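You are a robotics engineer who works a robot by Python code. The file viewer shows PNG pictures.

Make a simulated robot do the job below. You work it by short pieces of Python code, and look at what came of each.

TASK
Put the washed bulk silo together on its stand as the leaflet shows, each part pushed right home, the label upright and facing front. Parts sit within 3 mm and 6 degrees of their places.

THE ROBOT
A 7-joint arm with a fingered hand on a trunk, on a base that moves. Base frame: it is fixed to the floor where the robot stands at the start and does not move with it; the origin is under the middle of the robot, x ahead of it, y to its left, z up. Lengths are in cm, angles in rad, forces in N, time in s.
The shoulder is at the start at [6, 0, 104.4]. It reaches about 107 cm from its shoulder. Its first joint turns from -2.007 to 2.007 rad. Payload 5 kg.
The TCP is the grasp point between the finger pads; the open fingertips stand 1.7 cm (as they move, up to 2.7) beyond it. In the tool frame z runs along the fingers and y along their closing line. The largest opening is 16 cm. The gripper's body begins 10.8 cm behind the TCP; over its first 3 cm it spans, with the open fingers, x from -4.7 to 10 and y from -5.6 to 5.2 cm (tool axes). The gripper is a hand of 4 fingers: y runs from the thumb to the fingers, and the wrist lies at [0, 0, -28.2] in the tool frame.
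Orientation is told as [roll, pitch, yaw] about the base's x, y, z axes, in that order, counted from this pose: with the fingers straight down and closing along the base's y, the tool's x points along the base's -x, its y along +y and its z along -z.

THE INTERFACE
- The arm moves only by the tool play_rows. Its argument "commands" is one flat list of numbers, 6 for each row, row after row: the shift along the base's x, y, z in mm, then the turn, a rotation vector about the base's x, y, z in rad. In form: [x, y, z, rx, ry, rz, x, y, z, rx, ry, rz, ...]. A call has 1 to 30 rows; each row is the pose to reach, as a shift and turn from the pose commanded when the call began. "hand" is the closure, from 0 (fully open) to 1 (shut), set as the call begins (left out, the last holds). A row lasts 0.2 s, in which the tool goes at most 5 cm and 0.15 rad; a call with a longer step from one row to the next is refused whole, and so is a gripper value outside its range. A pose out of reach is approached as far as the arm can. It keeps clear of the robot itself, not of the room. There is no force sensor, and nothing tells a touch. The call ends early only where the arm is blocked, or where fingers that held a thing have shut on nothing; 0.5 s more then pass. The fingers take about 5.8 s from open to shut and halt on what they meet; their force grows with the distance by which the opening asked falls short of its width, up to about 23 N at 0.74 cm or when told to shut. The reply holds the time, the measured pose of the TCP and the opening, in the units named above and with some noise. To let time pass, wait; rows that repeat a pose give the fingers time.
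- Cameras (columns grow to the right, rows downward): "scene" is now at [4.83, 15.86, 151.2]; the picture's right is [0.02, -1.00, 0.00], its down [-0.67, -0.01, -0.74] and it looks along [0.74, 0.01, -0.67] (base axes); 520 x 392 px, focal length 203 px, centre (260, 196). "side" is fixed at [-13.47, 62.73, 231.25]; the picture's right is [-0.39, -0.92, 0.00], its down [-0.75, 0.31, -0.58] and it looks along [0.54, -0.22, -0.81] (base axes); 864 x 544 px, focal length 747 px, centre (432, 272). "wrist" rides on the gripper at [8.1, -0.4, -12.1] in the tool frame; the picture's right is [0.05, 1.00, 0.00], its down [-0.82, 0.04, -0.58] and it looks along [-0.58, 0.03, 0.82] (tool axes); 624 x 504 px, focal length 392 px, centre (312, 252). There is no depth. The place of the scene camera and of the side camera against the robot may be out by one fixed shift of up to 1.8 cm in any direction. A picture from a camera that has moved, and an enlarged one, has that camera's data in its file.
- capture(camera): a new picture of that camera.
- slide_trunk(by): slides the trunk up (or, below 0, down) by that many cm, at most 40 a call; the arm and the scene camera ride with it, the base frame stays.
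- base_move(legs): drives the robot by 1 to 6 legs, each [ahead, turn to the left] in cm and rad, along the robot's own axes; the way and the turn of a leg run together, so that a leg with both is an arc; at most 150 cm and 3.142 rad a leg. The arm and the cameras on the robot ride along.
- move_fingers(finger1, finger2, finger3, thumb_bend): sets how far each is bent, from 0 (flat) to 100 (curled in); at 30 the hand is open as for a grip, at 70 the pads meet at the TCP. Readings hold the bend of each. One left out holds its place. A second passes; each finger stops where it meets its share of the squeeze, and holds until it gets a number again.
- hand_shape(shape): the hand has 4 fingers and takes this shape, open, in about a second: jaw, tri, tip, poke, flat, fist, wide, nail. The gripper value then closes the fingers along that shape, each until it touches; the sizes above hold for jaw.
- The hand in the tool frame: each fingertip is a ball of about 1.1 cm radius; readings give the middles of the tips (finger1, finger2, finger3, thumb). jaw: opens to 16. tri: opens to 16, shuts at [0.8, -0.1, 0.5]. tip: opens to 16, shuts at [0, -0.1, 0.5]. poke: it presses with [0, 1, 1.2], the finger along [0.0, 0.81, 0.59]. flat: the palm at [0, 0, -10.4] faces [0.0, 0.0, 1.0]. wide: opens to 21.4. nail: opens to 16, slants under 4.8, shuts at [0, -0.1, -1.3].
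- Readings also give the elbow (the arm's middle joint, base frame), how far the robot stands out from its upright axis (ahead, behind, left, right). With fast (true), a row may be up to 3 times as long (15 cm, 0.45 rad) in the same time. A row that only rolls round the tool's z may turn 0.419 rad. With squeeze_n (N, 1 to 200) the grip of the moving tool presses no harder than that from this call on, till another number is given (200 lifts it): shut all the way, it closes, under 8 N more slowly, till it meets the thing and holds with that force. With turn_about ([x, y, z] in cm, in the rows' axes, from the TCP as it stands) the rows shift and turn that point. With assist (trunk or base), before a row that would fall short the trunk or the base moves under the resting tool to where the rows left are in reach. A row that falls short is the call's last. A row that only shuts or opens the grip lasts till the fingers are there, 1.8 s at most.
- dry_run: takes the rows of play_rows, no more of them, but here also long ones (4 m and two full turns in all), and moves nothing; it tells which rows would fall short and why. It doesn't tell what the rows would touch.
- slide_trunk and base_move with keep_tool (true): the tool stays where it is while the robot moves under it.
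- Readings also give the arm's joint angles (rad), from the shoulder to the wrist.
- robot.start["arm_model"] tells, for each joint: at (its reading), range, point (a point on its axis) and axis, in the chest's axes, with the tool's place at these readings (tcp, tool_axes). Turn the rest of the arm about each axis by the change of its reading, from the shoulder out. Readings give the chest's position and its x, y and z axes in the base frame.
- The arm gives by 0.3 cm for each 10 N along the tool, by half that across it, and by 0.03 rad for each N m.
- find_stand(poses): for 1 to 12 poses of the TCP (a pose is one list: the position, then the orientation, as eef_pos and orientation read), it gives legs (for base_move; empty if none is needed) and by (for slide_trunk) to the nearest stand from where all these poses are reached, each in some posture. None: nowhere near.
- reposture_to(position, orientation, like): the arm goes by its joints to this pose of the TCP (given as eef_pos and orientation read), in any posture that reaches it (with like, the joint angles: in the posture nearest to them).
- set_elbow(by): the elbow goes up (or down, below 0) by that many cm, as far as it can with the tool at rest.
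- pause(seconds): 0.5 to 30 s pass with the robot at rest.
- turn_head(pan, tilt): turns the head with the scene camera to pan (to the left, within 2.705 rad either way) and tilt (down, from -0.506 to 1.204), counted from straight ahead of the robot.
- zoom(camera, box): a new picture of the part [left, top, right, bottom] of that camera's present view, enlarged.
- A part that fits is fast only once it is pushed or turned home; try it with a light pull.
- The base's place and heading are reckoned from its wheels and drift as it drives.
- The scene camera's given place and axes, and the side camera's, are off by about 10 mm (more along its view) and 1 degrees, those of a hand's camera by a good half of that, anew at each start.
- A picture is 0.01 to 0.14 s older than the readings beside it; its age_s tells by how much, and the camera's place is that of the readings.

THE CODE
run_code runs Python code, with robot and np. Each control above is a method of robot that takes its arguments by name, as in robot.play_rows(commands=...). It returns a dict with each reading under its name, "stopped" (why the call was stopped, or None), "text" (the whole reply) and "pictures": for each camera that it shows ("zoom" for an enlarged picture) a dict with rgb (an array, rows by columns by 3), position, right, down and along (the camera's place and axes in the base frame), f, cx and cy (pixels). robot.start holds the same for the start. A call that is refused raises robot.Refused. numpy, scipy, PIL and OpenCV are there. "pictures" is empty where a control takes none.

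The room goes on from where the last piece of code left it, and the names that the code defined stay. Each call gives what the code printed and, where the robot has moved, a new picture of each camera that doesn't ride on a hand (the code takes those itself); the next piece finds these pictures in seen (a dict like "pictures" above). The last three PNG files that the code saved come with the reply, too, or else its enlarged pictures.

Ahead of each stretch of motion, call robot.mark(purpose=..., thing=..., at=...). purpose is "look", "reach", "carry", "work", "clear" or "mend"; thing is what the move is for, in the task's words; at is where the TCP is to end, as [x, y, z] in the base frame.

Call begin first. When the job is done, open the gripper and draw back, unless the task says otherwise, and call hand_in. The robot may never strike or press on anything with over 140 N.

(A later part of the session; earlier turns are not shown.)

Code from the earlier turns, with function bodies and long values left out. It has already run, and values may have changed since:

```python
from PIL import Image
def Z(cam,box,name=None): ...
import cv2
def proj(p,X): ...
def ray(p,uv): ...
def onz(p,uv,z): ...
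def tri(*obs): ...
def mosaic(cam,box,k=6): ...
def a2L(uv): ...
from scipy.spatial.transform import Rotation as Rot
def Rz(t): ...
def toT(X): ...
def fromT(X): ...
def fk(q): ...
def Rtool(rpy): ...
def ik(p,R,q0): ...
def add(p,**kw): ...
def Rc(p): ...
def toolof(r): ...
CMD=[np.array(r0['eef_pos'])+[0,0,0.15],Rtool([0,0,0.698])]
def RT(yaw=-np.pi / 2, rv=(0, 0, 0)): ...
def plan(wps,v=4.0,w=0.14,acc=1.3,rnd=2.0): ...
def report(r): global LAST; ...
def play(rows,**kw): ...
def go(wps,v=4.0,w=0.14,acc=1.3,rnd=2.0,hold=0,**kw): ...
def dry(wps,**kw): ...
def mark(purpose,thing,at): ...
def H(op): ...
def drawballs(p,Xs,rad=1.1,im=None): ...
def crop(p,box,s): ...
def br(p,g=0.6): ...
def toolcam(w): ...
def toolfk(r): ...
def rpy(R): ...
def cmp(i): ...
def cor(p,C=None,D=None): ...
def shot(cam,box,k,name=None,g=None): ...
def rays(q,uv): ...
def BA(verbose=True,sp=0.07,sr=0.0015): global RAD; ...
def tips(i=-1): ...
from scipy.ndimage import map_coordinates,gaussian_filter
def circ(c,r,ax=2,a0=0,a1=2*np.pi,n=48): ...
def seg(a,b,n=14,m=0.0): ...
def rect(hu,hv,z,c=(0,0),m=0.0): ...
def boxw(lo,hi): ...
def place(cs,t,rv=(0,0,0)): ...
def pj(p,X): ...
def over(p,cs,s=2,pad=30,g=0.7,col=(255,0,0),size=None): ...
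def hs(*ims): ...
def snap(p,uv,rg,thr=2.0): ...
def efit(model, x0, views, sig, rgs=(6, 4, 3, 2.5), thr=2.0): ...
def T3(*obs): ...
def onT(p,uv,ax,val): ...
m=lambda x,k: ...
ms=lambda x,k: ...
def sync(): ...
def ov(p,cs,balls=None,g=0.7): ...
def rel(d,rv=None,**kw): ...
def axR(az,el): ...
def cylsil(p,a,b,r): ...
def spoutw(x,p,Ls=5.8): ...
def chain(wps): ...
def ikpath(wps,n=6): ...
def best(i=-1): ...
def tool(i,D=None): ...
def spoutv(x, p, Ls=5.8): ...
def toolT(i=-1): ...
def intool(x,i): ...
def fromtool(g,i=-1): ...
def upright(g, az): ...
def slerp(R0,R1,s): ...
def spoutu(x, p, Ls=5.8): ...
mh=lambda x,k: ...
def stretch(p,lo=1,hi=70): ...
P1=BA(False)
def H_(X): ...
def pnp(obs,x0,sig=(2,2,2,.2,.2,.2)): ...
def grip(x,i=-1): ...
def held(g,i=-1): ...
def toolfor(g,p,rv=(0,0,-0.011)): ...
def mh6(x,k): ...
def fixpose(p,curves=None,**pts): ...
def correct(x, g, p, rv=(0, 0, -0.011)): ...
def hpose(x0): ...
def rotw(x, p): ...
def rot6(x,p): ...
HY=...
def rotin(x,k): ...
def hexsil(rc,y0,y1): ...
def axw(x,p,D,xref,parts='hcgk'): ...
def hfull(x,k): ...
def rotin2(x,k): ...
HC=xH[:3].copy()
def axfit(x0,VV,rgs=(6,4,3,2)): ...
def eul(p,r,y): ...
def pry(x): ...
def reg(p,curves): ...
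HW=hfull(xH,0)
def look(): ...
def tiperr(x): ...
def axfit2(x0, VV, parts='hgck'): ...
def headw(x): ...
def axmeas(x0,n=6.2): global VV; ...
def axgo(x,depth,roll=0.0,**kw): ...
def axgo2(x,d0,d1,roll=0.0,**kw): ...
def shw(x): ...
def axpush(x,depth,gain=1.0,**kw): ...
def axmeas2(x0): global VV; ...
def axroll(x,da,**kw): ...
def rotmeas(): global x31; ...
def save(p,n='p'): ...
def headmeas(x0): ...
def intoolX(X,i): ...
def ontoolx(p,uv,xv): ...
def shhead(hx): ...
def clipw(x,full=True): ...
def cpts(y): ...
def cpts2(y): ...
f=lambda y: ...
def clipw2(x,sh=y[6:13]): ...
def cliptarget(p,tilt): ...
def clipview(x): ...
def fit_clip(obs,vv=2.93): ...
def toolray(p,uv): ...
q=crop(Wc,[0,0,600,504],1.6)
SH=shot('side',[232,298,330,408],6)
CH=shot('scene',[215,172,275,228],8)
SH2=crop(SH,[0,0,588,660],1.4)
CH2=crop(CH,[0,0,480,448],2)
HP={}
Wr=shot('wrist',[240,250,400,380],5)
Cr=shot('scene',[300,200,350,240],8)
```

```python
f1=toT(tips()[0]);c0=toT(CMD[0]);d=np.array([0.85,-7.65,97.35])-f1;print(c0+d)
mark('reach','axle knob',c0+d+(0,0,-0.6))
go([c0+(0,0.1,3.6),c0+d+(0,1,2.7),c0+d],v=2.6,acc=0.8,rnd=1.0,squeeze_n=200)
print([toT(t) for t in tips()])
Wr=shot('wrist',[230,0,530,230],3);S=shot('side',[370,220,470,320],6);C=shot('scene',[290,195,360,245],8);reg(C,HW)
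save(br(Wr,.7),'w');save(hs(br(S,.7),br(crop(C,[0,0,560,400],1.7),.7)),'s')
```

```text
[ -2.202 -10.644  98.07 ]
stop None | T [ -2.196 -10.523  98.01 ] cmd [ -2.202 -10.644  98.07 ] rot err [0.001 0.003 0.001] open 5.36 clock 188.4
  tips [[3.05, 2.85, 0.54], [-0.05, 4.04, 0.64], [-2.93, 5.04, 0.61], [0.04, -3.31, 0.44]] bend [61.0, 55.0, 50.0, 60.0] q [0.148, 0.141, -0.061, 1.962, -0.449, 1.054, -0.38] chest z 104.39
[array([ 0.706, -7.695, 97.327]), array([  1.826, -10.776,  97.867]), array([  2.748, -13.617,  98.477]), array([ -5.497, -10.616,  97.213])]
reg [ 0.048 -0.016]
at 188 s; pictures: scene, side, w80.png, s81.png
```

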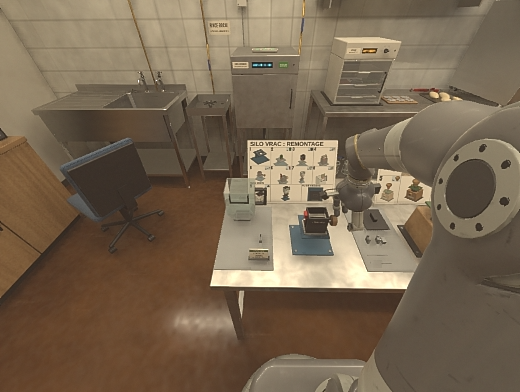

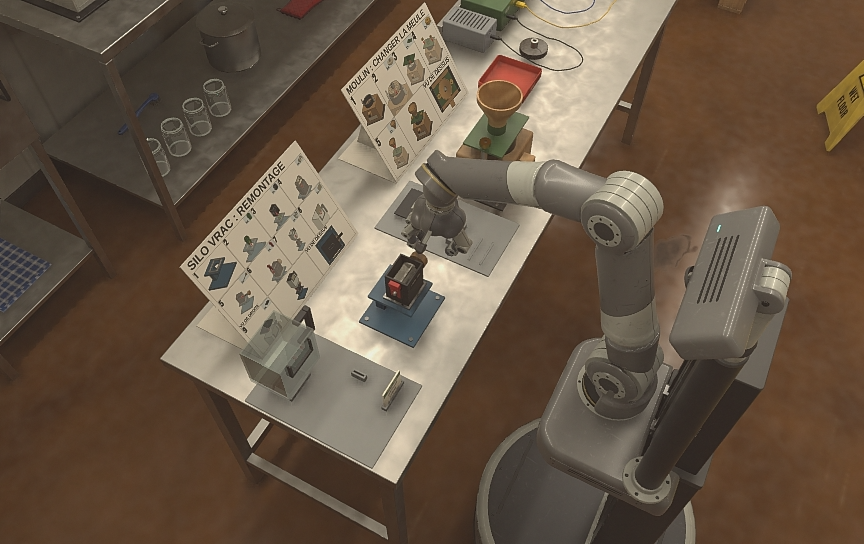

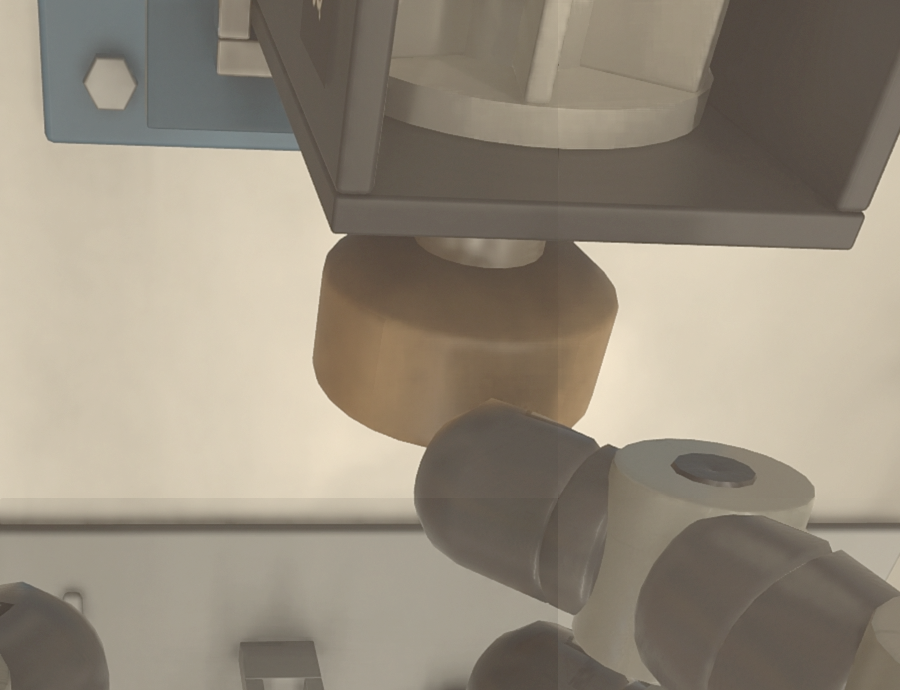

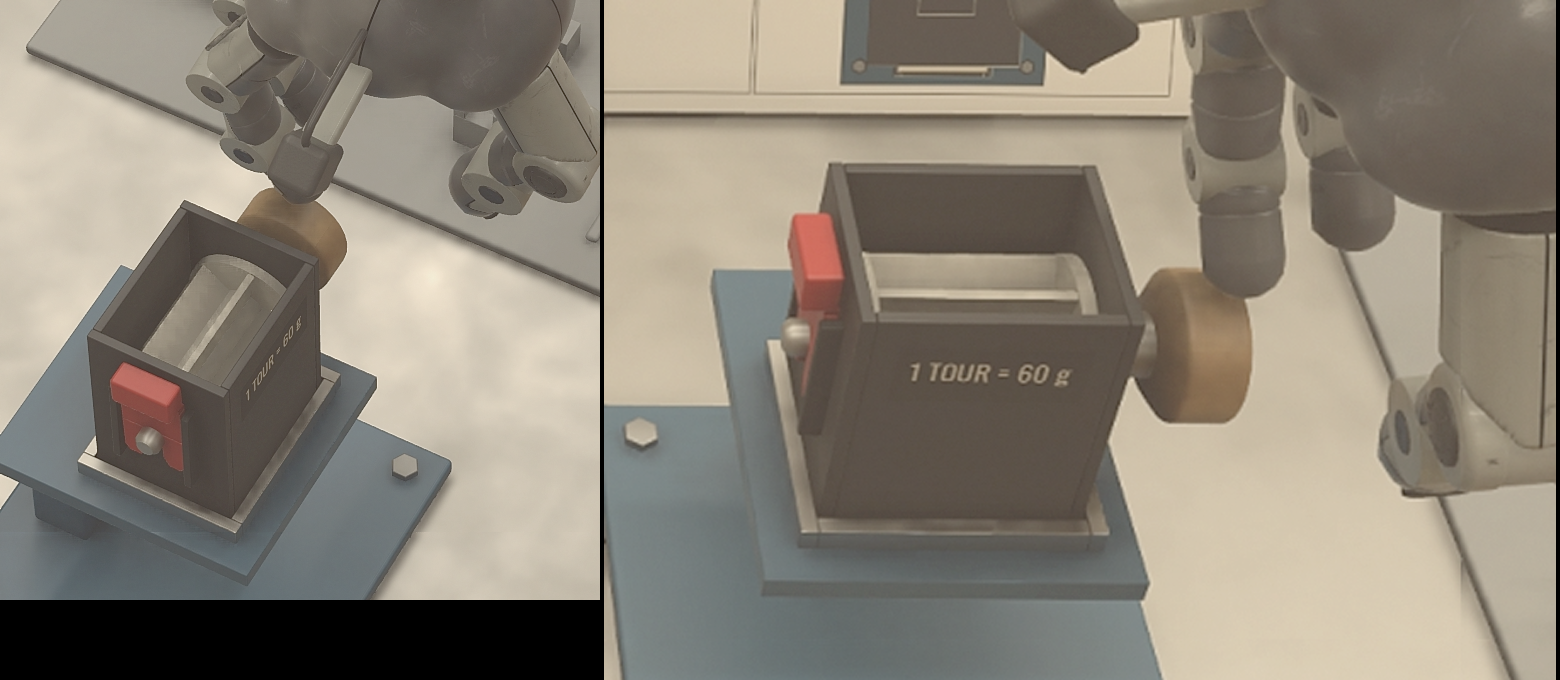

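```python
print('knob',onT(Wr,(500,343),2,95.62),'vane',(onT(Wr,(539,100),2,95.85)-HC)@Rz(HY),'wall',(onT(Wr,(373,194),2,97.357)-HC)@Rz(HY))
c0=toT(CMD[0]);mark('work','axle knob',c0+(0.5,0.3,-0.7))
go([c0+(0.05,0.12,-0.7),c0+(0.5,0.3,-0.7)],v=0.25,acc=0.2,rnd=0.03)
print([toT(t) for t in tips()])
Wr2=shot('wrist',[230,0,530,230],3);S=shot('side',[370,220,470,320],6);C=shot('scene',[290,195,360,245],8);reg(C,HW)
save(br(Wr2,.7),'w');save(hs(br(S,.7),br(crop(C,[0,0,560,400],1.7),.7)),'s')
```

```text
knob [ 0.928 -6.624 95.62 ] vane [-0.537 -2.715 -1.507] wall [-2.594 -3.254  0.   ]
stop None | T [ -1.714 -10.444  97.5  ] cmd [ -1.702 -10.344  97.37 ] rot err [ 0.005 -0.007  0.001] open 5.49 clock 190.3
  tips [[2.91, 3.03, 0.76], [-0.05, 4.04, 0.64], [-2.93, 5.04, 0.61], [0.04, -3.31, 0.44]] bend [60.0, 55.0, 50.0, 60.0] q [0.148, 0.154, -0.059, 1.96, -0.436, 1.033, -0.372] chest z 104.39
[array([ 1.43 , -7.721, 96.722]), array([  2.341, -10.63 ,  97.43 ]), array([  3.256, -13.475,  98.035]), array([ -4.975, -10.463,  96.712])]
reg [-0.091 -0.033]
at 191 s; pictures: scene, side, w82.png, s83.png
```

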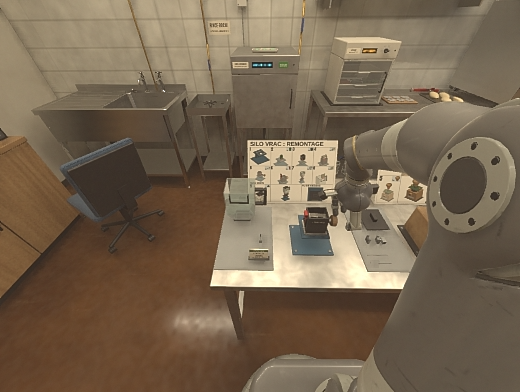

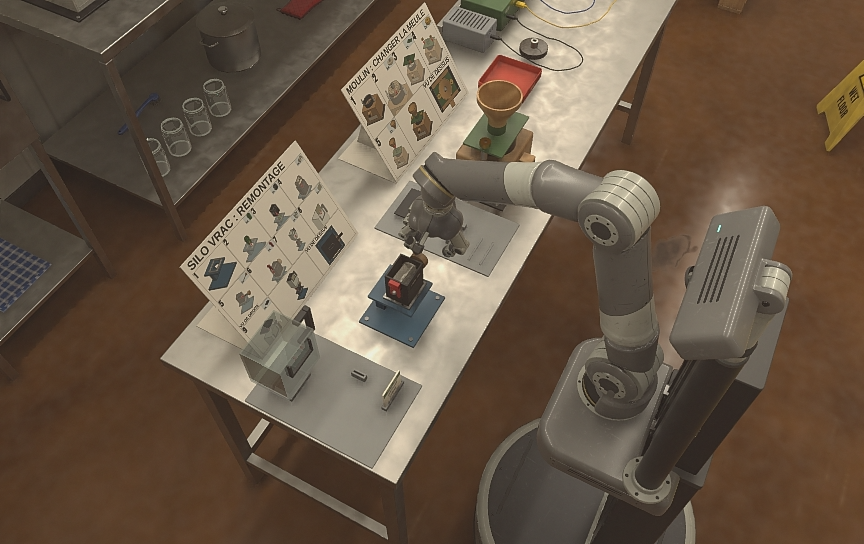

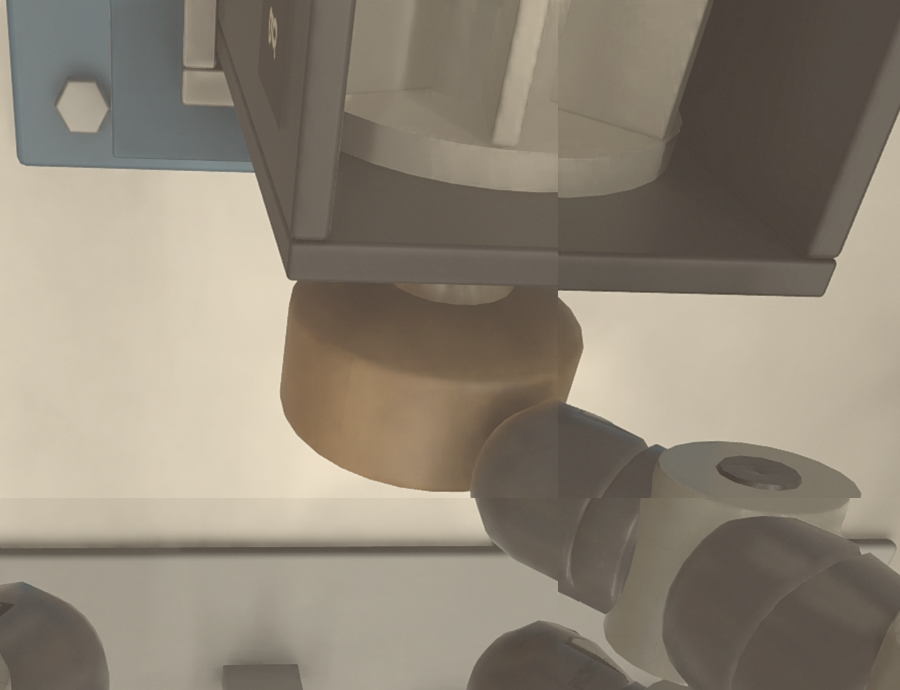

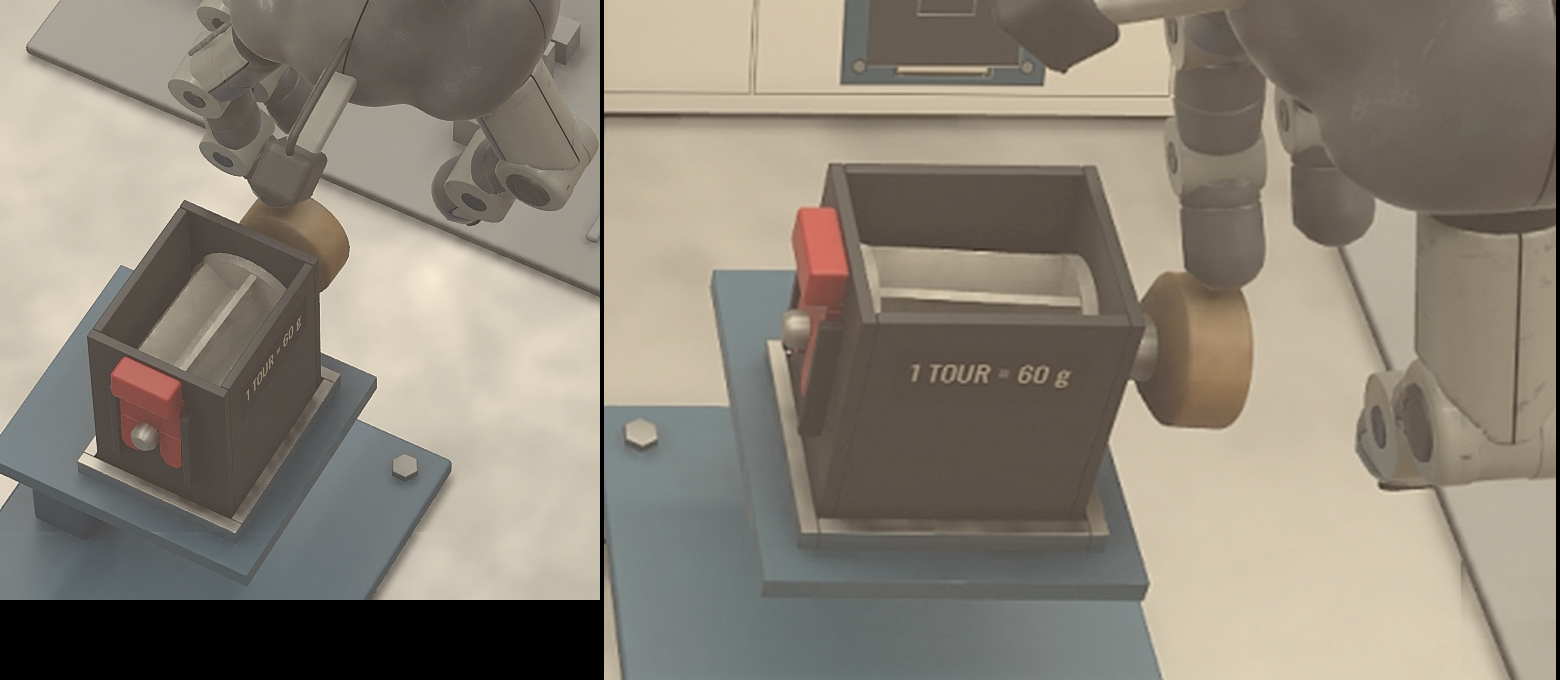

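```python
mark('reach','axle knob',(1.1,-7.25,94.15))
rel((0.3,0,1.2),v=1.2,acc=0.8)
report(robot.move_fingers(finger1=42,finger2=55,finger3=45,thumb_bend=56))
go([(1.1,-7.25,98.2),(1.1,-7.25,94.15)],v=1.6,acc=0.7,rnd=0.5,squeeze_n=6)
print([toT(t) for t in tips()],toolT()[0])
Wr=shot('wrist',[160,0,480,300],3);S=shot('side',[370,220,470,320],6);C=shot('scene',[290,195,360,245],8);reg(C,HW)
save(ov(Wr,[],balls=[1,3]),'w');save(hs(br(S,.7),br(crop(C,[0,0,560,400],1.7),.7)),'s')
```

```text
stop None | T [ -1.415 -10.211  98.36 ] cmd [ -1.402 -10.344  98.57 ] rot err [0.002 0.003 0.002] open 4.88 clock 192.1
  tips [[2.95, 2.34, 0.62], [-0.05, 4.04, 0.64], [-2.93, 5.04, 0.61], [0.04, -3.31, 0.44]] bend [64.0, 55.0, 50.0, 60.0] q [0.141, 0.154, -0.058, 1.936, -0.452, 1.073, -0.38] chest z 104.39
stop None | T [ -1.406 -10.231  98.36 ] cmd [ -1.402 -10.344  98.57 ] rot err [0.002 0.003 0.002] open 8.81 clock 193.4
  tips [[2.99, 5.74, 0.8], [-0.05, 4.04, 0.64], [-2.98, 5.98, 0.64], [-0.01, -3.93, 0.42]] bend [46.0, 55.0, 45.0, 56.0] q [0.143, 0.154, -0.058, 1.934, -0.454, 1.073, -0.38] chest z 104.39
stop None | T [ 1.173 -7.356 94.06 ] cmd [ 1.1  -7.25 94.15] rot err [0.002 0.003 0.002] open 9.61 clock 195.3
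  tips [[2.98, 6.7, 0.72], [-0.05, 4.04, 0.64], [-2.98, 5.98, 0.64], [-0.01, -3.93, 0.42]] bend [42.0, 55.0, 45.0, 56.0] q [0.093, 0.251, -0.035, 1.927, -0.45, 0.983, -0.251] chest z 104.39
[array([ 7.888, -4.536, 93.718]), array([ 5.163, -7.497, 93.988]), array([  7.019, -10.398,  94.682]), array([-2.779, -7.375, 93.296])] [ 1.079 -7.319 94.15 ]
reg [0.032 0.012]
at 195 s; pictures: scene, side, w84.png, s85.png
```

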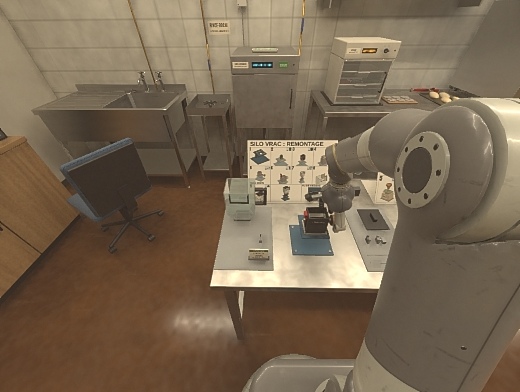

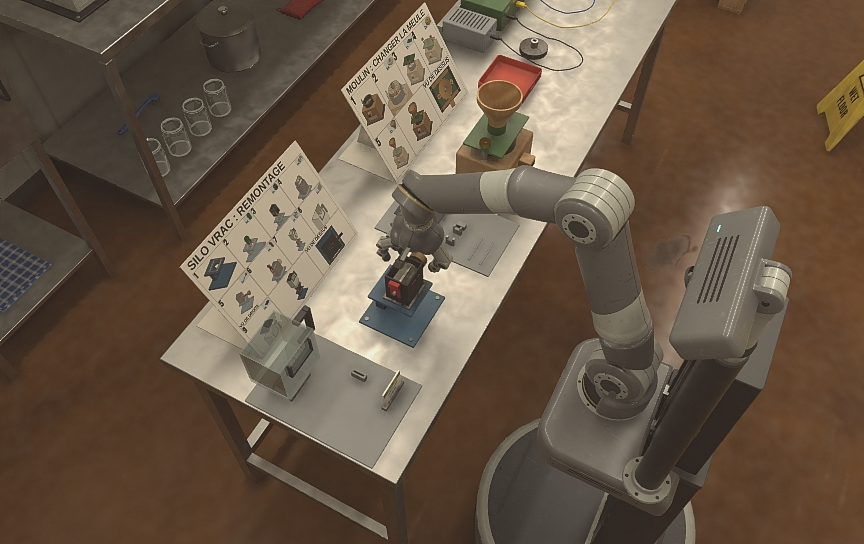

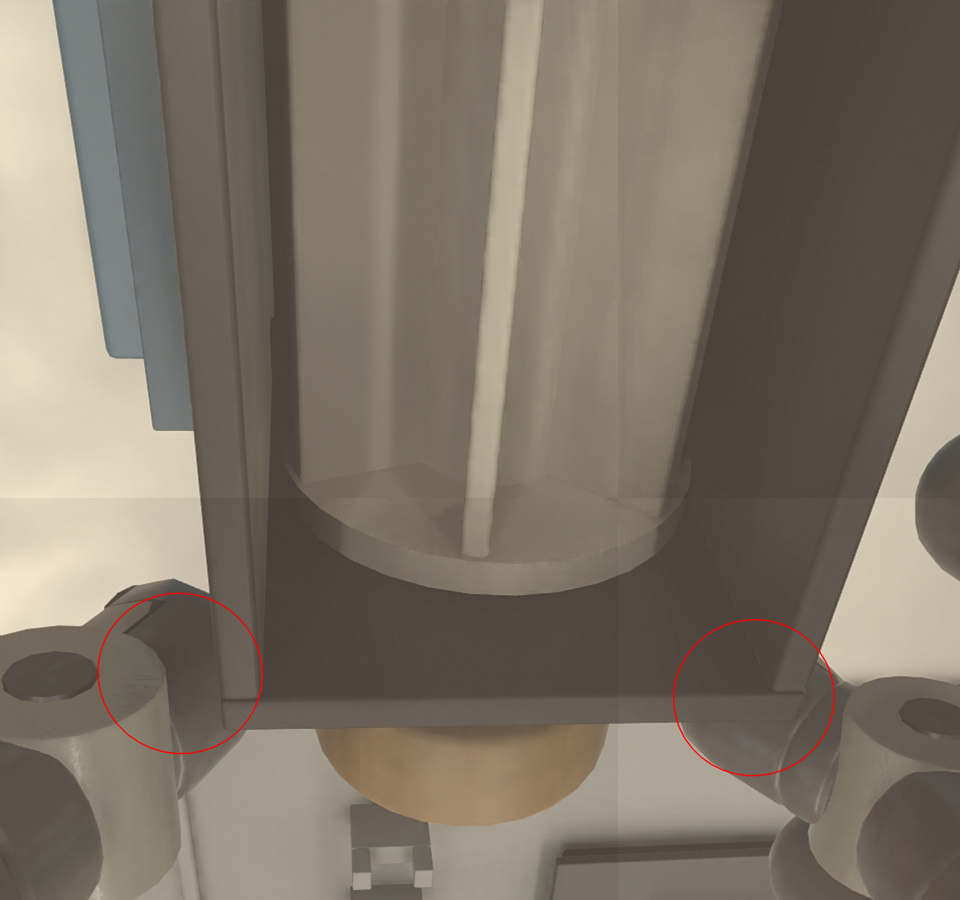

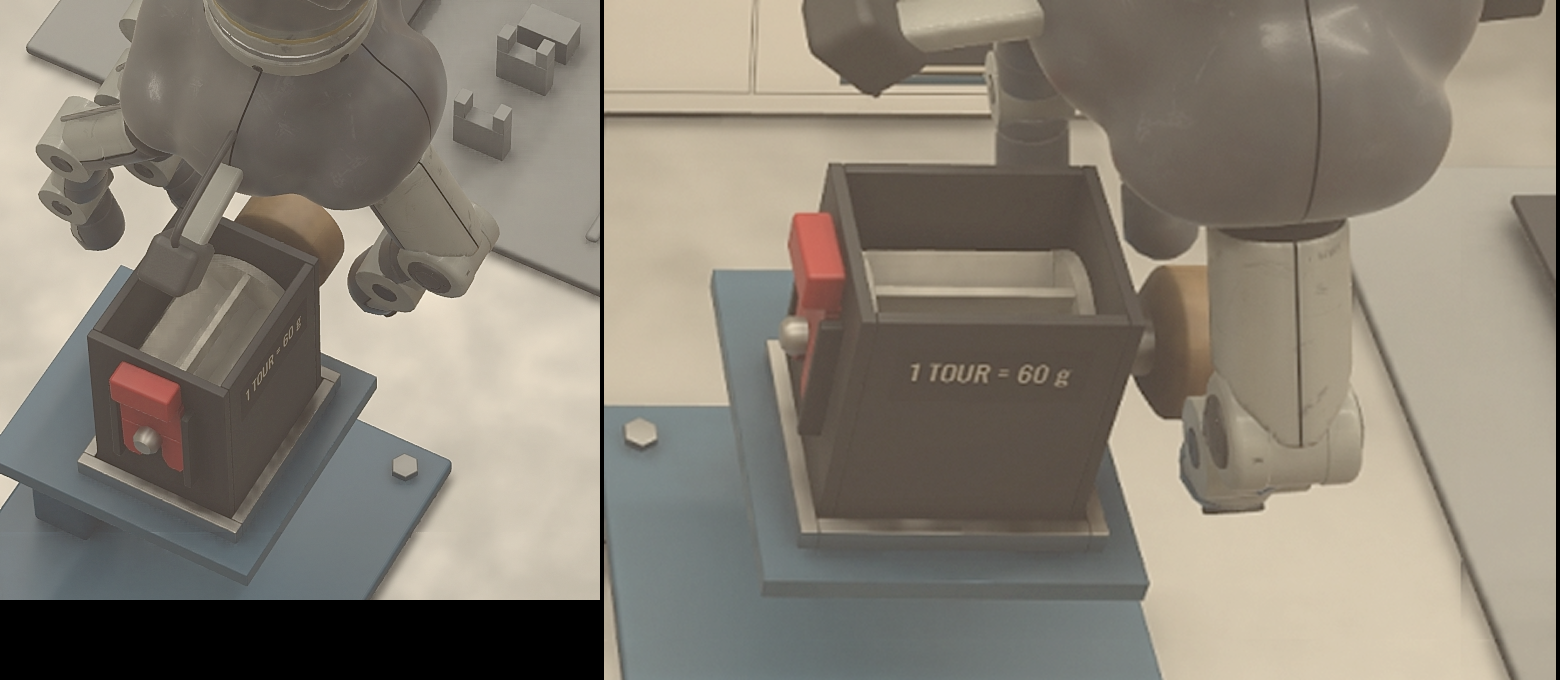

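```python
def vane(p,v,a,b):
    m=(onT(p,a,2,97.357)+onT(p,b,2,97.357))/2;X=onT(p,v,2,95.85);print('vane off',(X-m)@Rz(HY),'roll',np.arcsin(((X-m)@Rz(HY))[0]/2.3),'mid',(m-HC)@Rz(HY))
vane(Wr,(477,555),(257,698),(777,690))
report(robot.move_fingers(finger2=64,thumb_bend=63))
print([toT(t) for t in tips()],toolT()[0])
Wr=shot('wrist',[160,0,480,300],3);save(ov(Wr,[],balls=[1,3]),'w')
```

```text
vane off [-0.343  0.588 -1.507] roll -0.1497881893379393 mid [-0.101 -3.285  0.   ]
stop None | T [ 1.118 -7.375 94.07 ] cmd [ 1.1  -7.25 94.15] rot err [0.002 0.003 0.002] open 8.67 clock 196.6
  tips [[2.98, 6.7, 0.72], [-0.08, 3.27, 0.69], [-2.98, 5.98, 0.64], [-0.02, -2.99, 0.45]] bend [42.0, 59.0, 45.0, 62.0] q [0.093, 0.25, -0.035, 1.927, -0.45, 0.983, -0.253] chest z 104.39
[array([ 7.852, -4.542, 93.682]), array([ 4.367, -7.537, 93.818]), array([  6.985, -10.404,  94.643]), array([-1.877, -7.404, 93.335])] [ 1.044 -7.327 94.112]
at 197 s; pictures: scene, side, w86.png
```

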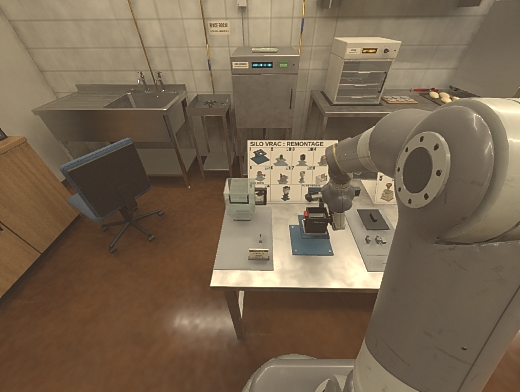

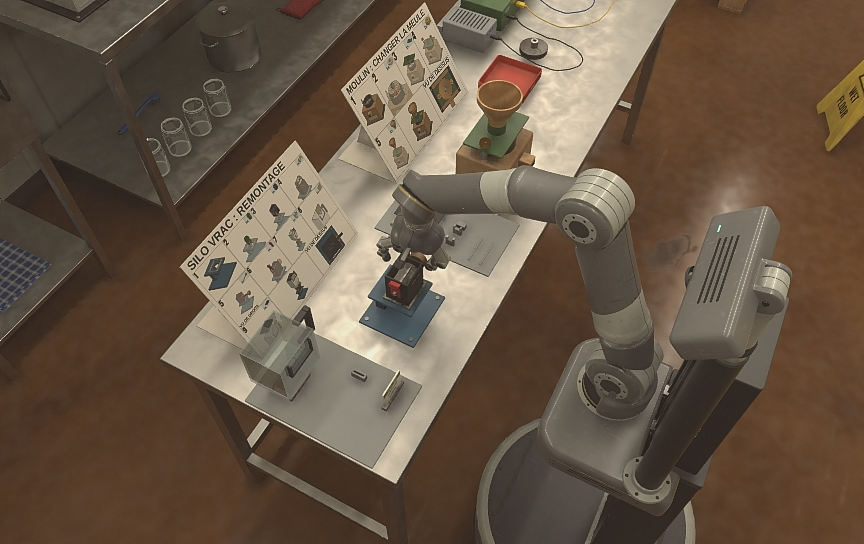

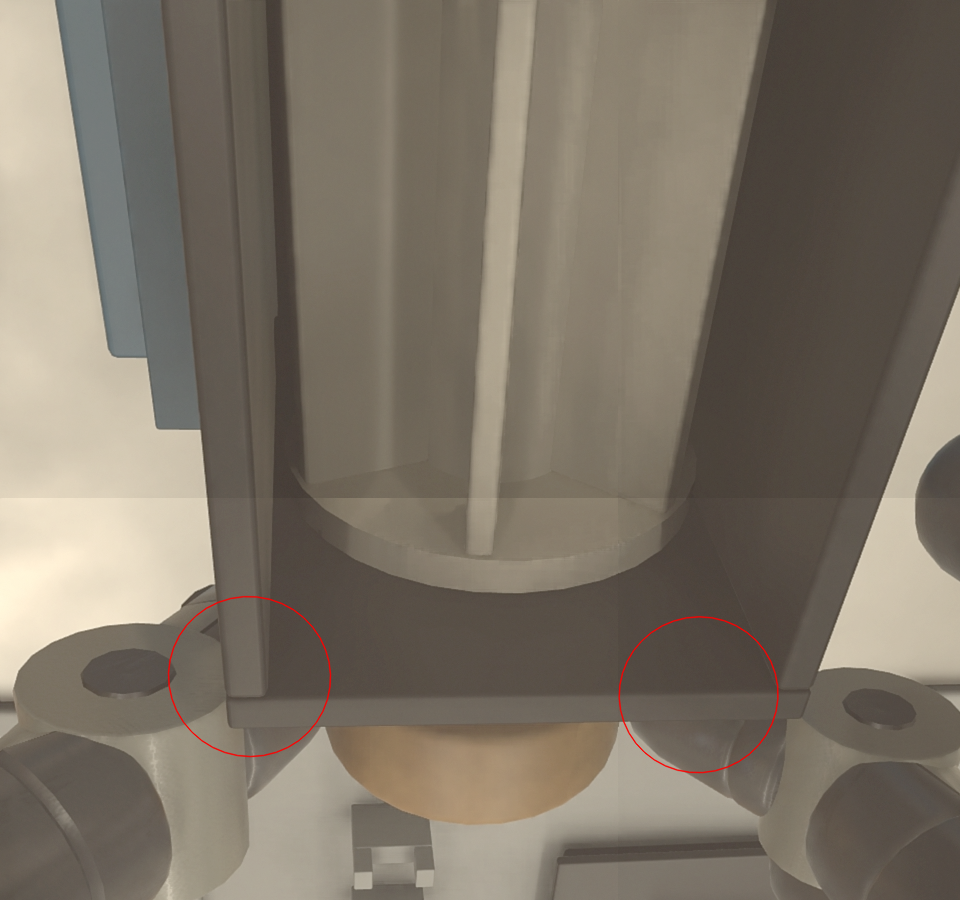

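```python
rv=np.array([0,0.19,0]);piv=np.array([1.24,-7.3,93.58]);t=toolT()[0]
d=piv+Rot.from_rotvec(rv).apply(t-piv)-t+np.array([-0.05,0.03,0]);mark('work','axle knob',toT(CMD[0])+d)
rel(d,rv,v=0.5,w=0.04,acc=0.3)
print([toT(t) for t in tips()],toolT()[0])
Wr=shot('wrist',[160,0,480,300],3);save(br(Wr,.7),'w')
```

```text
stop None | T [ 1.114 -7.333 94.17 ] cmd [ 1.154 -7.22  94.177] rot err [-0.001  0.004  0.006] open 8.46 clock 198.4
  tips [[2.98, 6.7, 0.72], [-0.01, 3.31, 0.83], [-2.98, 5.98, 0.64], [0.04, -2.82, 0.35]] bend [42.0, 59.0, 45.0, 63.0] q [0.08, 0.368, -0.037, 1.754, -0.536, 1.278, -0.384] chest z 104.39
[array([ 7.645, -4.467, 92.478]), array([ 4.29 , -7.429, 93.124]), array([  7.   , -10.331,  93.594]), array([-1.785, -7.291, 94.06 ])] [ 1.053 -7.277 94.194]
at 198 s; pictures: scene, side, w87.png
```

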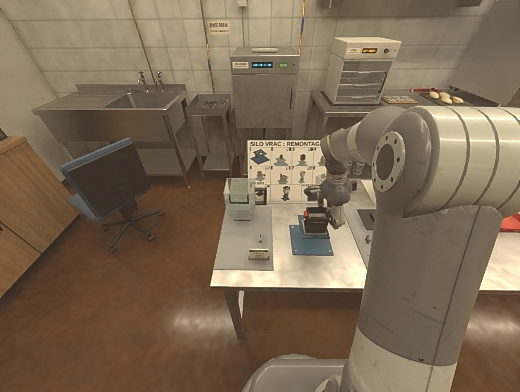

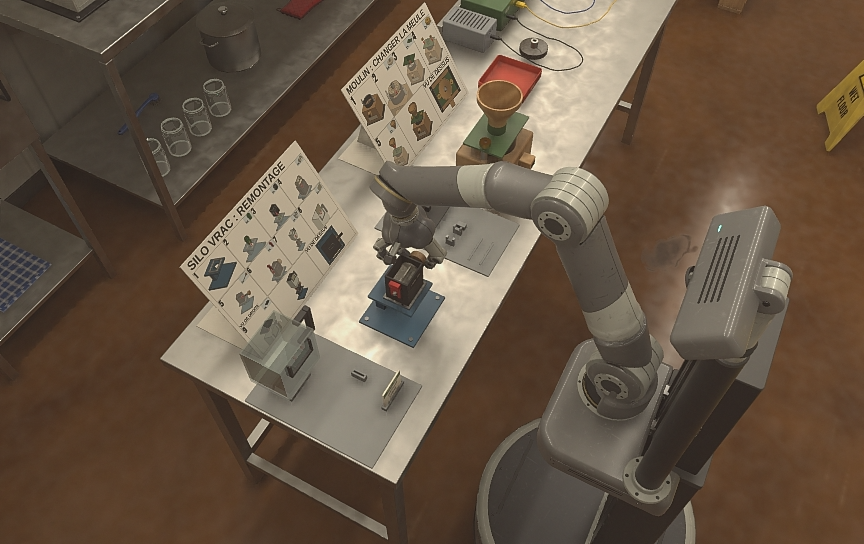

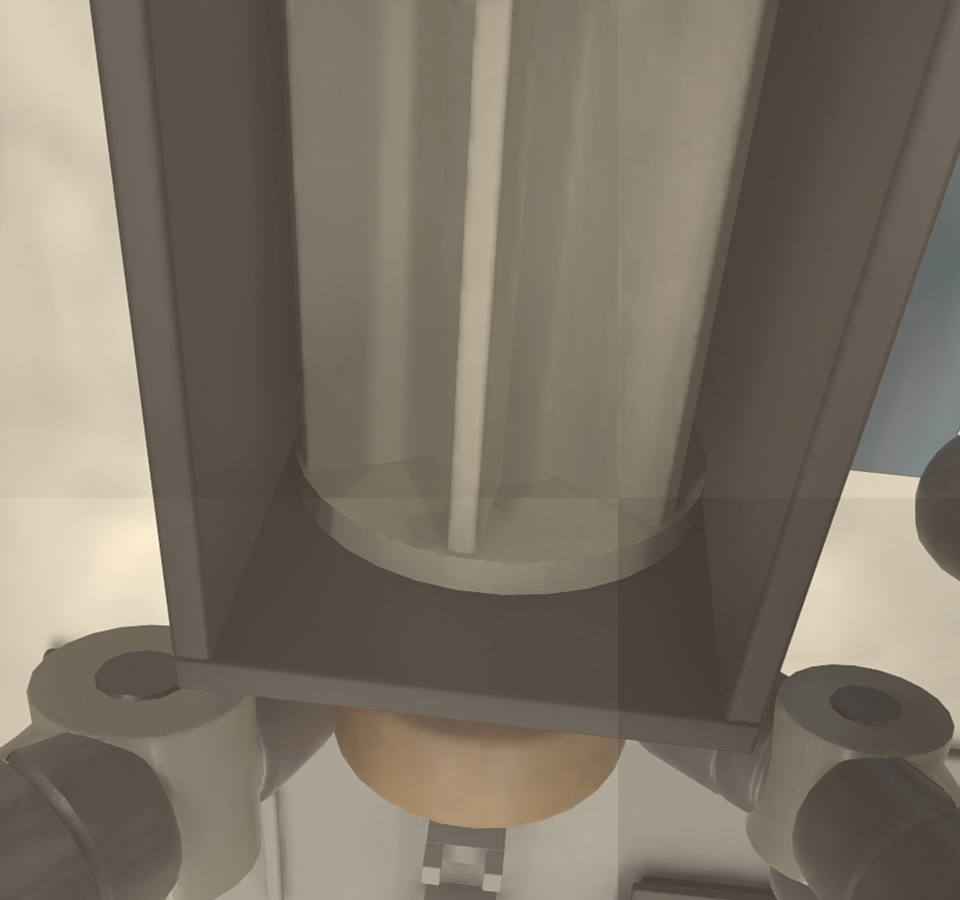

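```python
vane(Wr,(461,551),(209,659),(726,720))
P=np.array([onT(Wr,uv,1,-3.65) for uv in[(303,468),(461,551),(667,525)]]);print(P-HC,np.arctan2(-(P[2,2]-P[0,2]),P[2,0]-P[0,0]))
print((onT(Wr,(493,2),2,95.85)-HC)@Rz(HY),(onT(Wr,(461,551),2,95.85)-HC)@Rz(HY))
```

```text
vane off [-0.235  0.566 -1.507] roll -0.10221234347983585 mid [-0.096 -3.231  0.   ]
[[-2.269 -2.634 -2.771]
 [-0.377 -2.634 -1.472]
 [ 1.79  -2.634 -2.34 ]] -0.10573324635597803
[-0.466  2.247 -1.507] [-0.331 -2.665 -1.507]
at 198 s; pictures: none, as the robot has not moved
```

```python
P=np.array([onT(q,uv,1,2.62) for uv in[(587,571),(548,606),(567,550),(447,548),(470,597)]]);print(P-[1.196,0,93.587]);d=P[0]-P[1];print('hex roll',np.arctan2(-d[2],d[0])-np.pi/3)
ims=[]
for n,x0_ in(('w84.png',462),('w86.png',472),('w87.png',479)):
    im=np.array(Image.open(n)).astype(np.float32)[715:835,x0_-160:x0_+160].mean(2)
    g=gaussian_filter(im,(3,1.2));g=g/gaussian_filter(im,(3,14));ims.append(cv2.resize(np.clip((g-1)*3500+128,0,255).astype(np.uint8),None,fx=3,fy=2.5))
save(np.vstack(ims),'k')
```

```text
[[ 0.434  2.62   0.049]
 [ 0.182  2.62   0.373]
 [ 0.345  2.62  -0.156]
 [-0.325  2.62  -0.192]
 [-0.239  2.62   0.277]]
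hex roll -0.13846470015063084
at 198 s; pictures: k88.png
```

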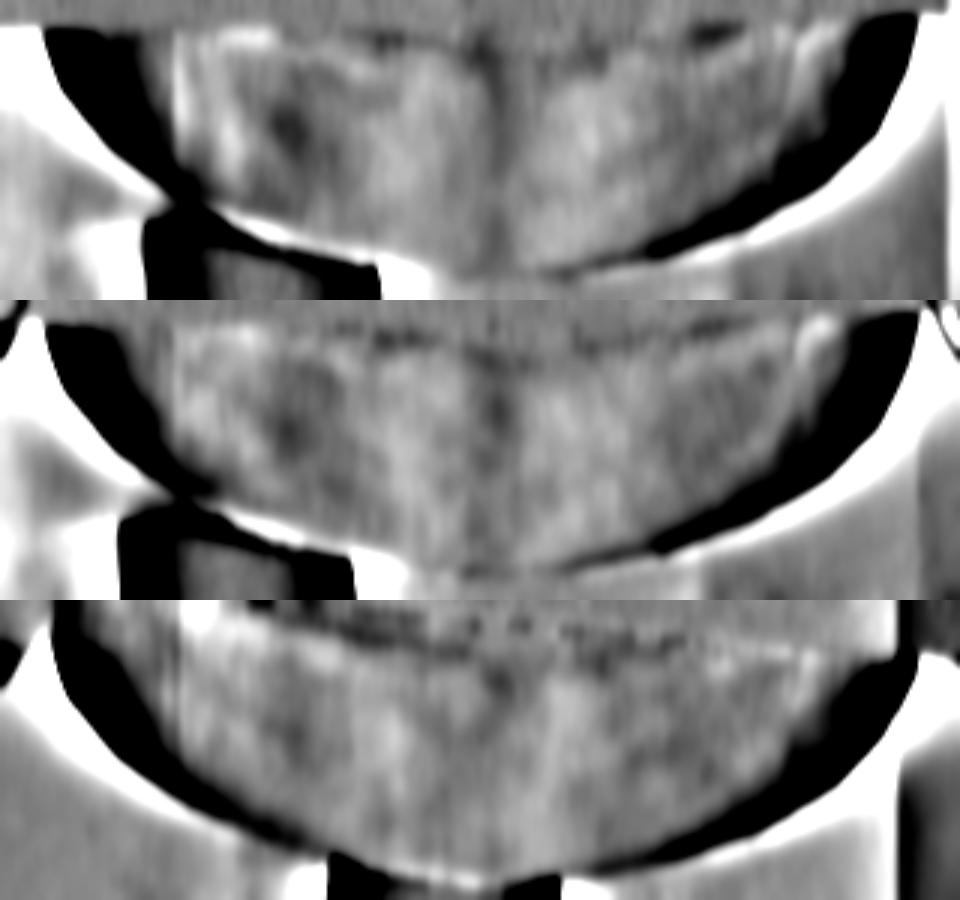

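```python
def turnknob(a):
    rv=np.array([0,a,0]);t=toolT()[0]
    rel(piv+Rot.from_rotvec(rv).apply(t-piv)-t,rv,v=0.5,w=0.05,acc=0.3)
    return shot('wrist',[160,0,480,300],3)
Wr=turnknob(0.11);save(br(Wr,.7),'w');print([toT(t) for t in tips()],toolT()[0])
```

```text
stop None | T [ 1.126 -7.304 94.14 ] cmd [ 1.222 -7.22  94.194] rot err [0.004 0.003 0.005] open 8.44 clock 199.5
  tips [[2.98, 6.7, 0.72], [-0.01, 3.31, 0.83], [-2.98, 5.98, 0.64], [0.04, -2.82, 0.35]] bend [42.0, 59.0, 45.0, 63.0] q [0.073, 0.442, -0.042, 1.651, -0.592, 1.447, -0.464] chest z 104.39
[array([ 7.405, -4.494, 91.767]), array([ 4.138, -7.455, 92.77 ]), array([  6.881, -10.36 ,  92.934]), array([-1.798, -7.315, 94.366])] [ 1.038 -7.303 94.188]
at 200 s; pictures: scene, side, w89.png
```

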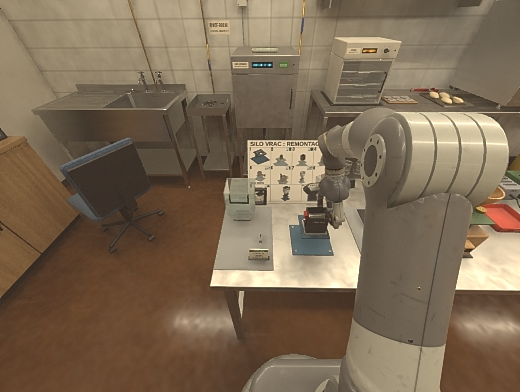

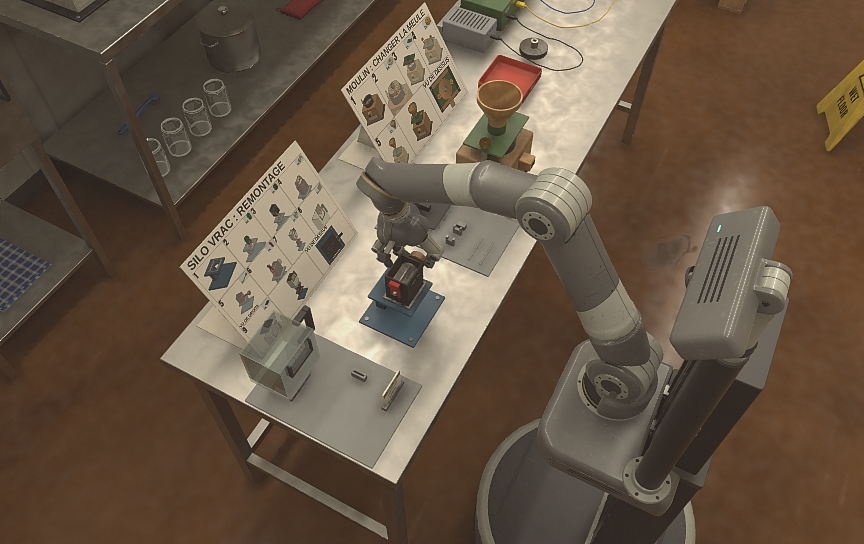

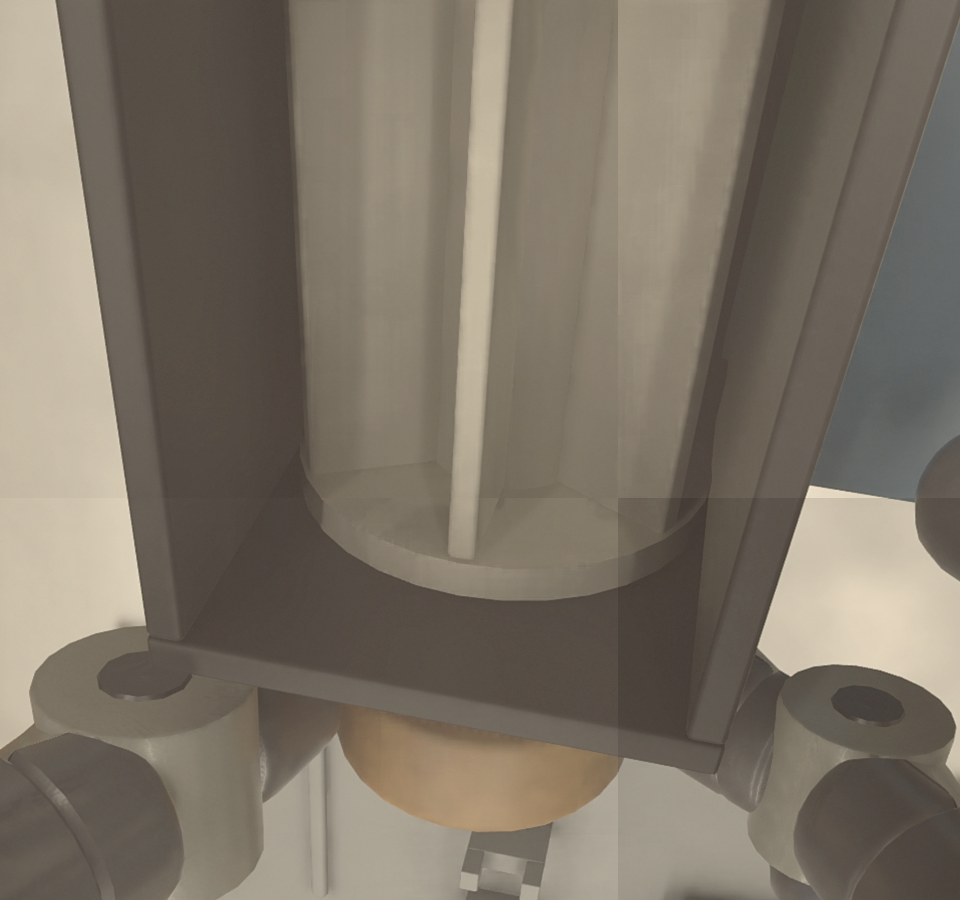

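```python
vane(Wr,(461,558),(181,641),(689,735))
Wr=turnknob(-0.16)
mark('clear','axle knob',toT(CMD[0])+(0,0,12))
report(robot.move_fingers(finger2=50,thumb_bend=52))
print([toT(t) for t in tips()],toolT()[0])
Wr=shot('wrist',[160,0,480,300],3);save(br(Wr,.7),'w')
```

```text
vane off [-0.025  0.511 -1.507] roll -0.01107731590509952 mid [-0.129 -3.295  0.   ]
stop None | T [ 0.982 -7.21  94.2  ] cmd [ 1.128 -7.22  94.154] rot err [0.003 0.    0.003] open 8.45 clock 201.0
  tips [[2.98, 6.7, 0.72], [-0.01, 3.31, 0.83], [-2.98, 5.98, 0.64], [0.04, -2.82, 0.35]] bend [42.0, 59.0, 45.0, 63.0] q [0.084, 0.333, -0.037, 1.805, -0.508, 1.194, -0.344] chest z 104.39
stop None | T [ 1.035 -7.163 94.04 ] cmd [ 1.128 -7.22  94.154] rot err [ 0.003 -0.001  0.003] open 9.71 clock 202.2
  tips [[2.98, 6.7, 0.72], [0.13, 4.0, 0.79], [-2.98, 5.98, 0.64], [-0.01, -4.13, 0.4]] bend [42.0, 55.0, 45.0, 56.0] q [0.084, 0.333, -0.035, 1.803, -0.506, 1.192, -0.344] chest z 104.39
[array([ 7.751, -4.364, 92.791]), array([ 5.048, -7.176, 93.242]), array([  7.028, -10.229,  93.851]), array([-3.072, -7.215, 93.826])] [ 1.066 -7.159 94.129]
at 202 s; pictures: scene, side, w90.png
```

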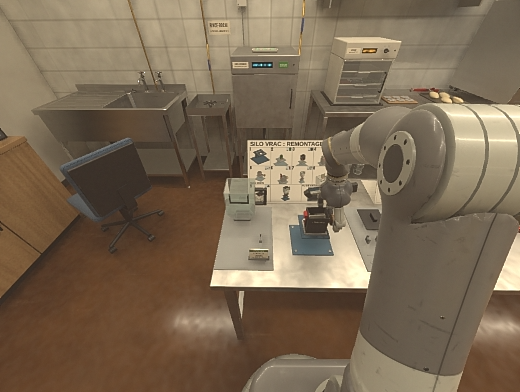

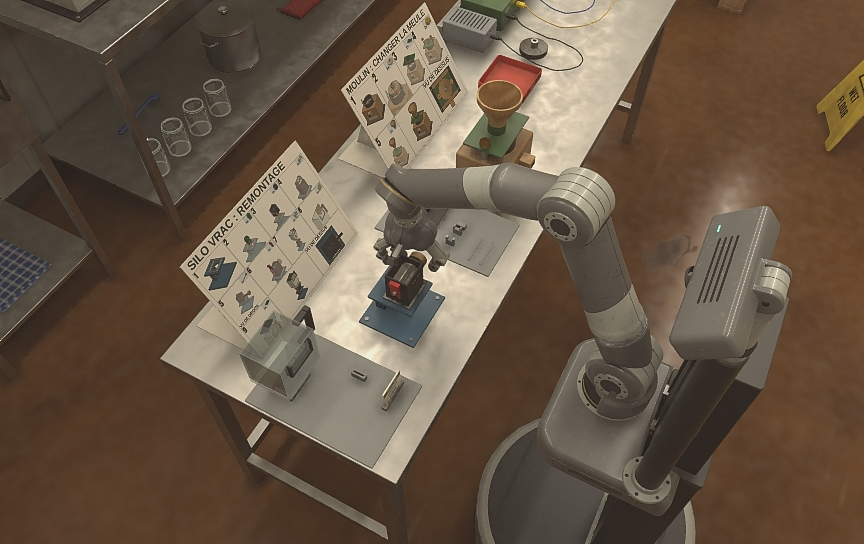

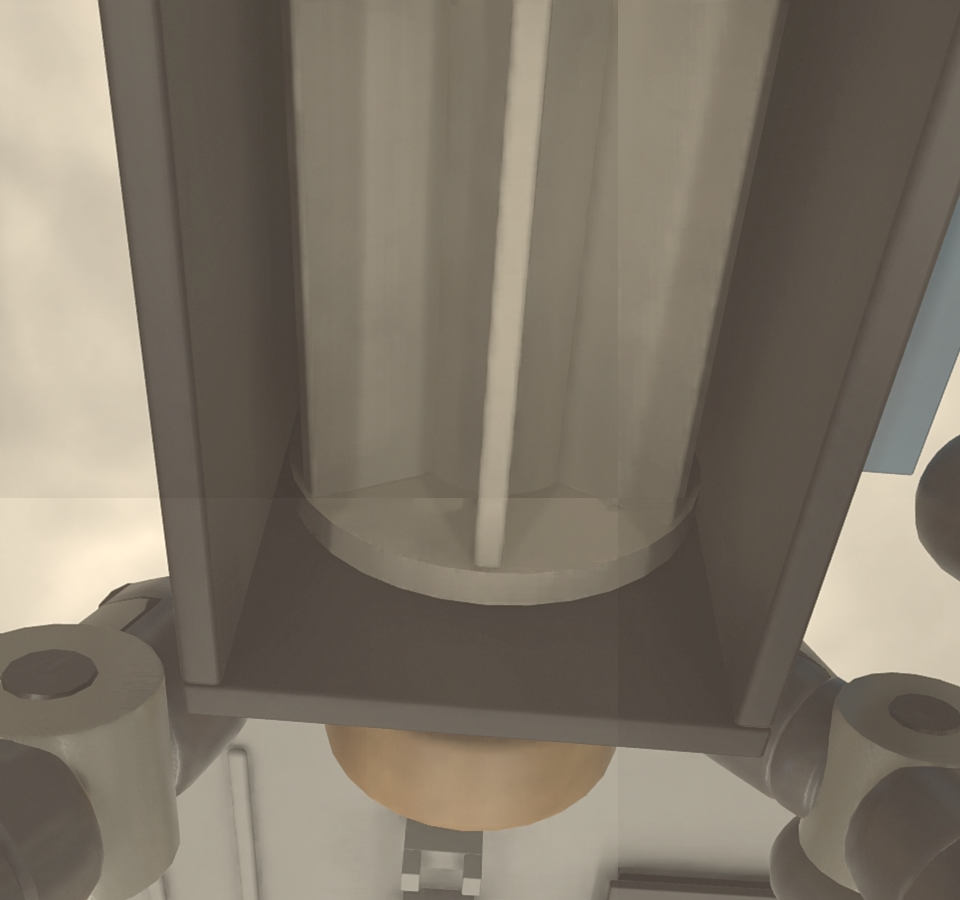

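```python
vane(Wr,(488,567),(220,684),(736,724))
RH=RT(-np.pi/2-0.008)
chain([((1.1,-7.2,102),RH),((15.1,27.83,103),RH),((15.1,27.83,96.9),RH),((15.1,27.83,116),RH),((1.3,-1,117),RH),((1.3,-1,112.4),RH),((-4,-1,122),RH),((-6.85,20.1,110),RH),((-6.85,20.1,86.3),RH)])
def hopw(x,k=None,sh=(4.965,6.04,11.95)):
    a,b,h=sh
    cs=boxw((-a,-b,-h),(a,b,0))
    return place(cs,x[:3],x[3:6])
def hopm(x,k):
    cs=hopw(x,sh=x[6:9])
    idx=[[0,1,2,3,5,9,11,8],[0,1,2,3,4,9,8]][k]
    return [cs[i][1:-1] for i in idx]
xh=efit(hopm,np.r_[15.08,27.82,98.76,0,0,-0.008,4.965,6.04,11.95],[SH,CH],[.3,.3,.3,.01,.01,.02,.1,.1,.3],rgs=(3,2,2),thr=1)
save(hs(over(SH,hopm(xh,0),size=800,pad=10),over(CH,hopm(xh,1),size=800,pad=10)),'o')
```

```text
vane off [ 0.009  0.575 -1.507] roll 0.003858261635661585 mid [-0.116 -3.257  0.   ]
would fall short: row 4 (row 4: the arm is stretched; short by 3.4 cm and 0.0 rad; another posture of the arm reaches the last pose; with assist the robot looks for a place from which the rows are in reach)
fingertips at the last pose, as now bent (base frame): [[63.0, 48.8, 85.5], [62.9, 44.8, 85.4], [66.3, 43.7, 85.6], [56.6, 39.6, 85.8]]
fit [15.085 27.838 98.736  0.002  0.005 -0.011  4.98   5.999 11.96 ] [(63, 0.25), (66, 0.37)]
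at 202 s; pictures: scene, side, o91.png
```

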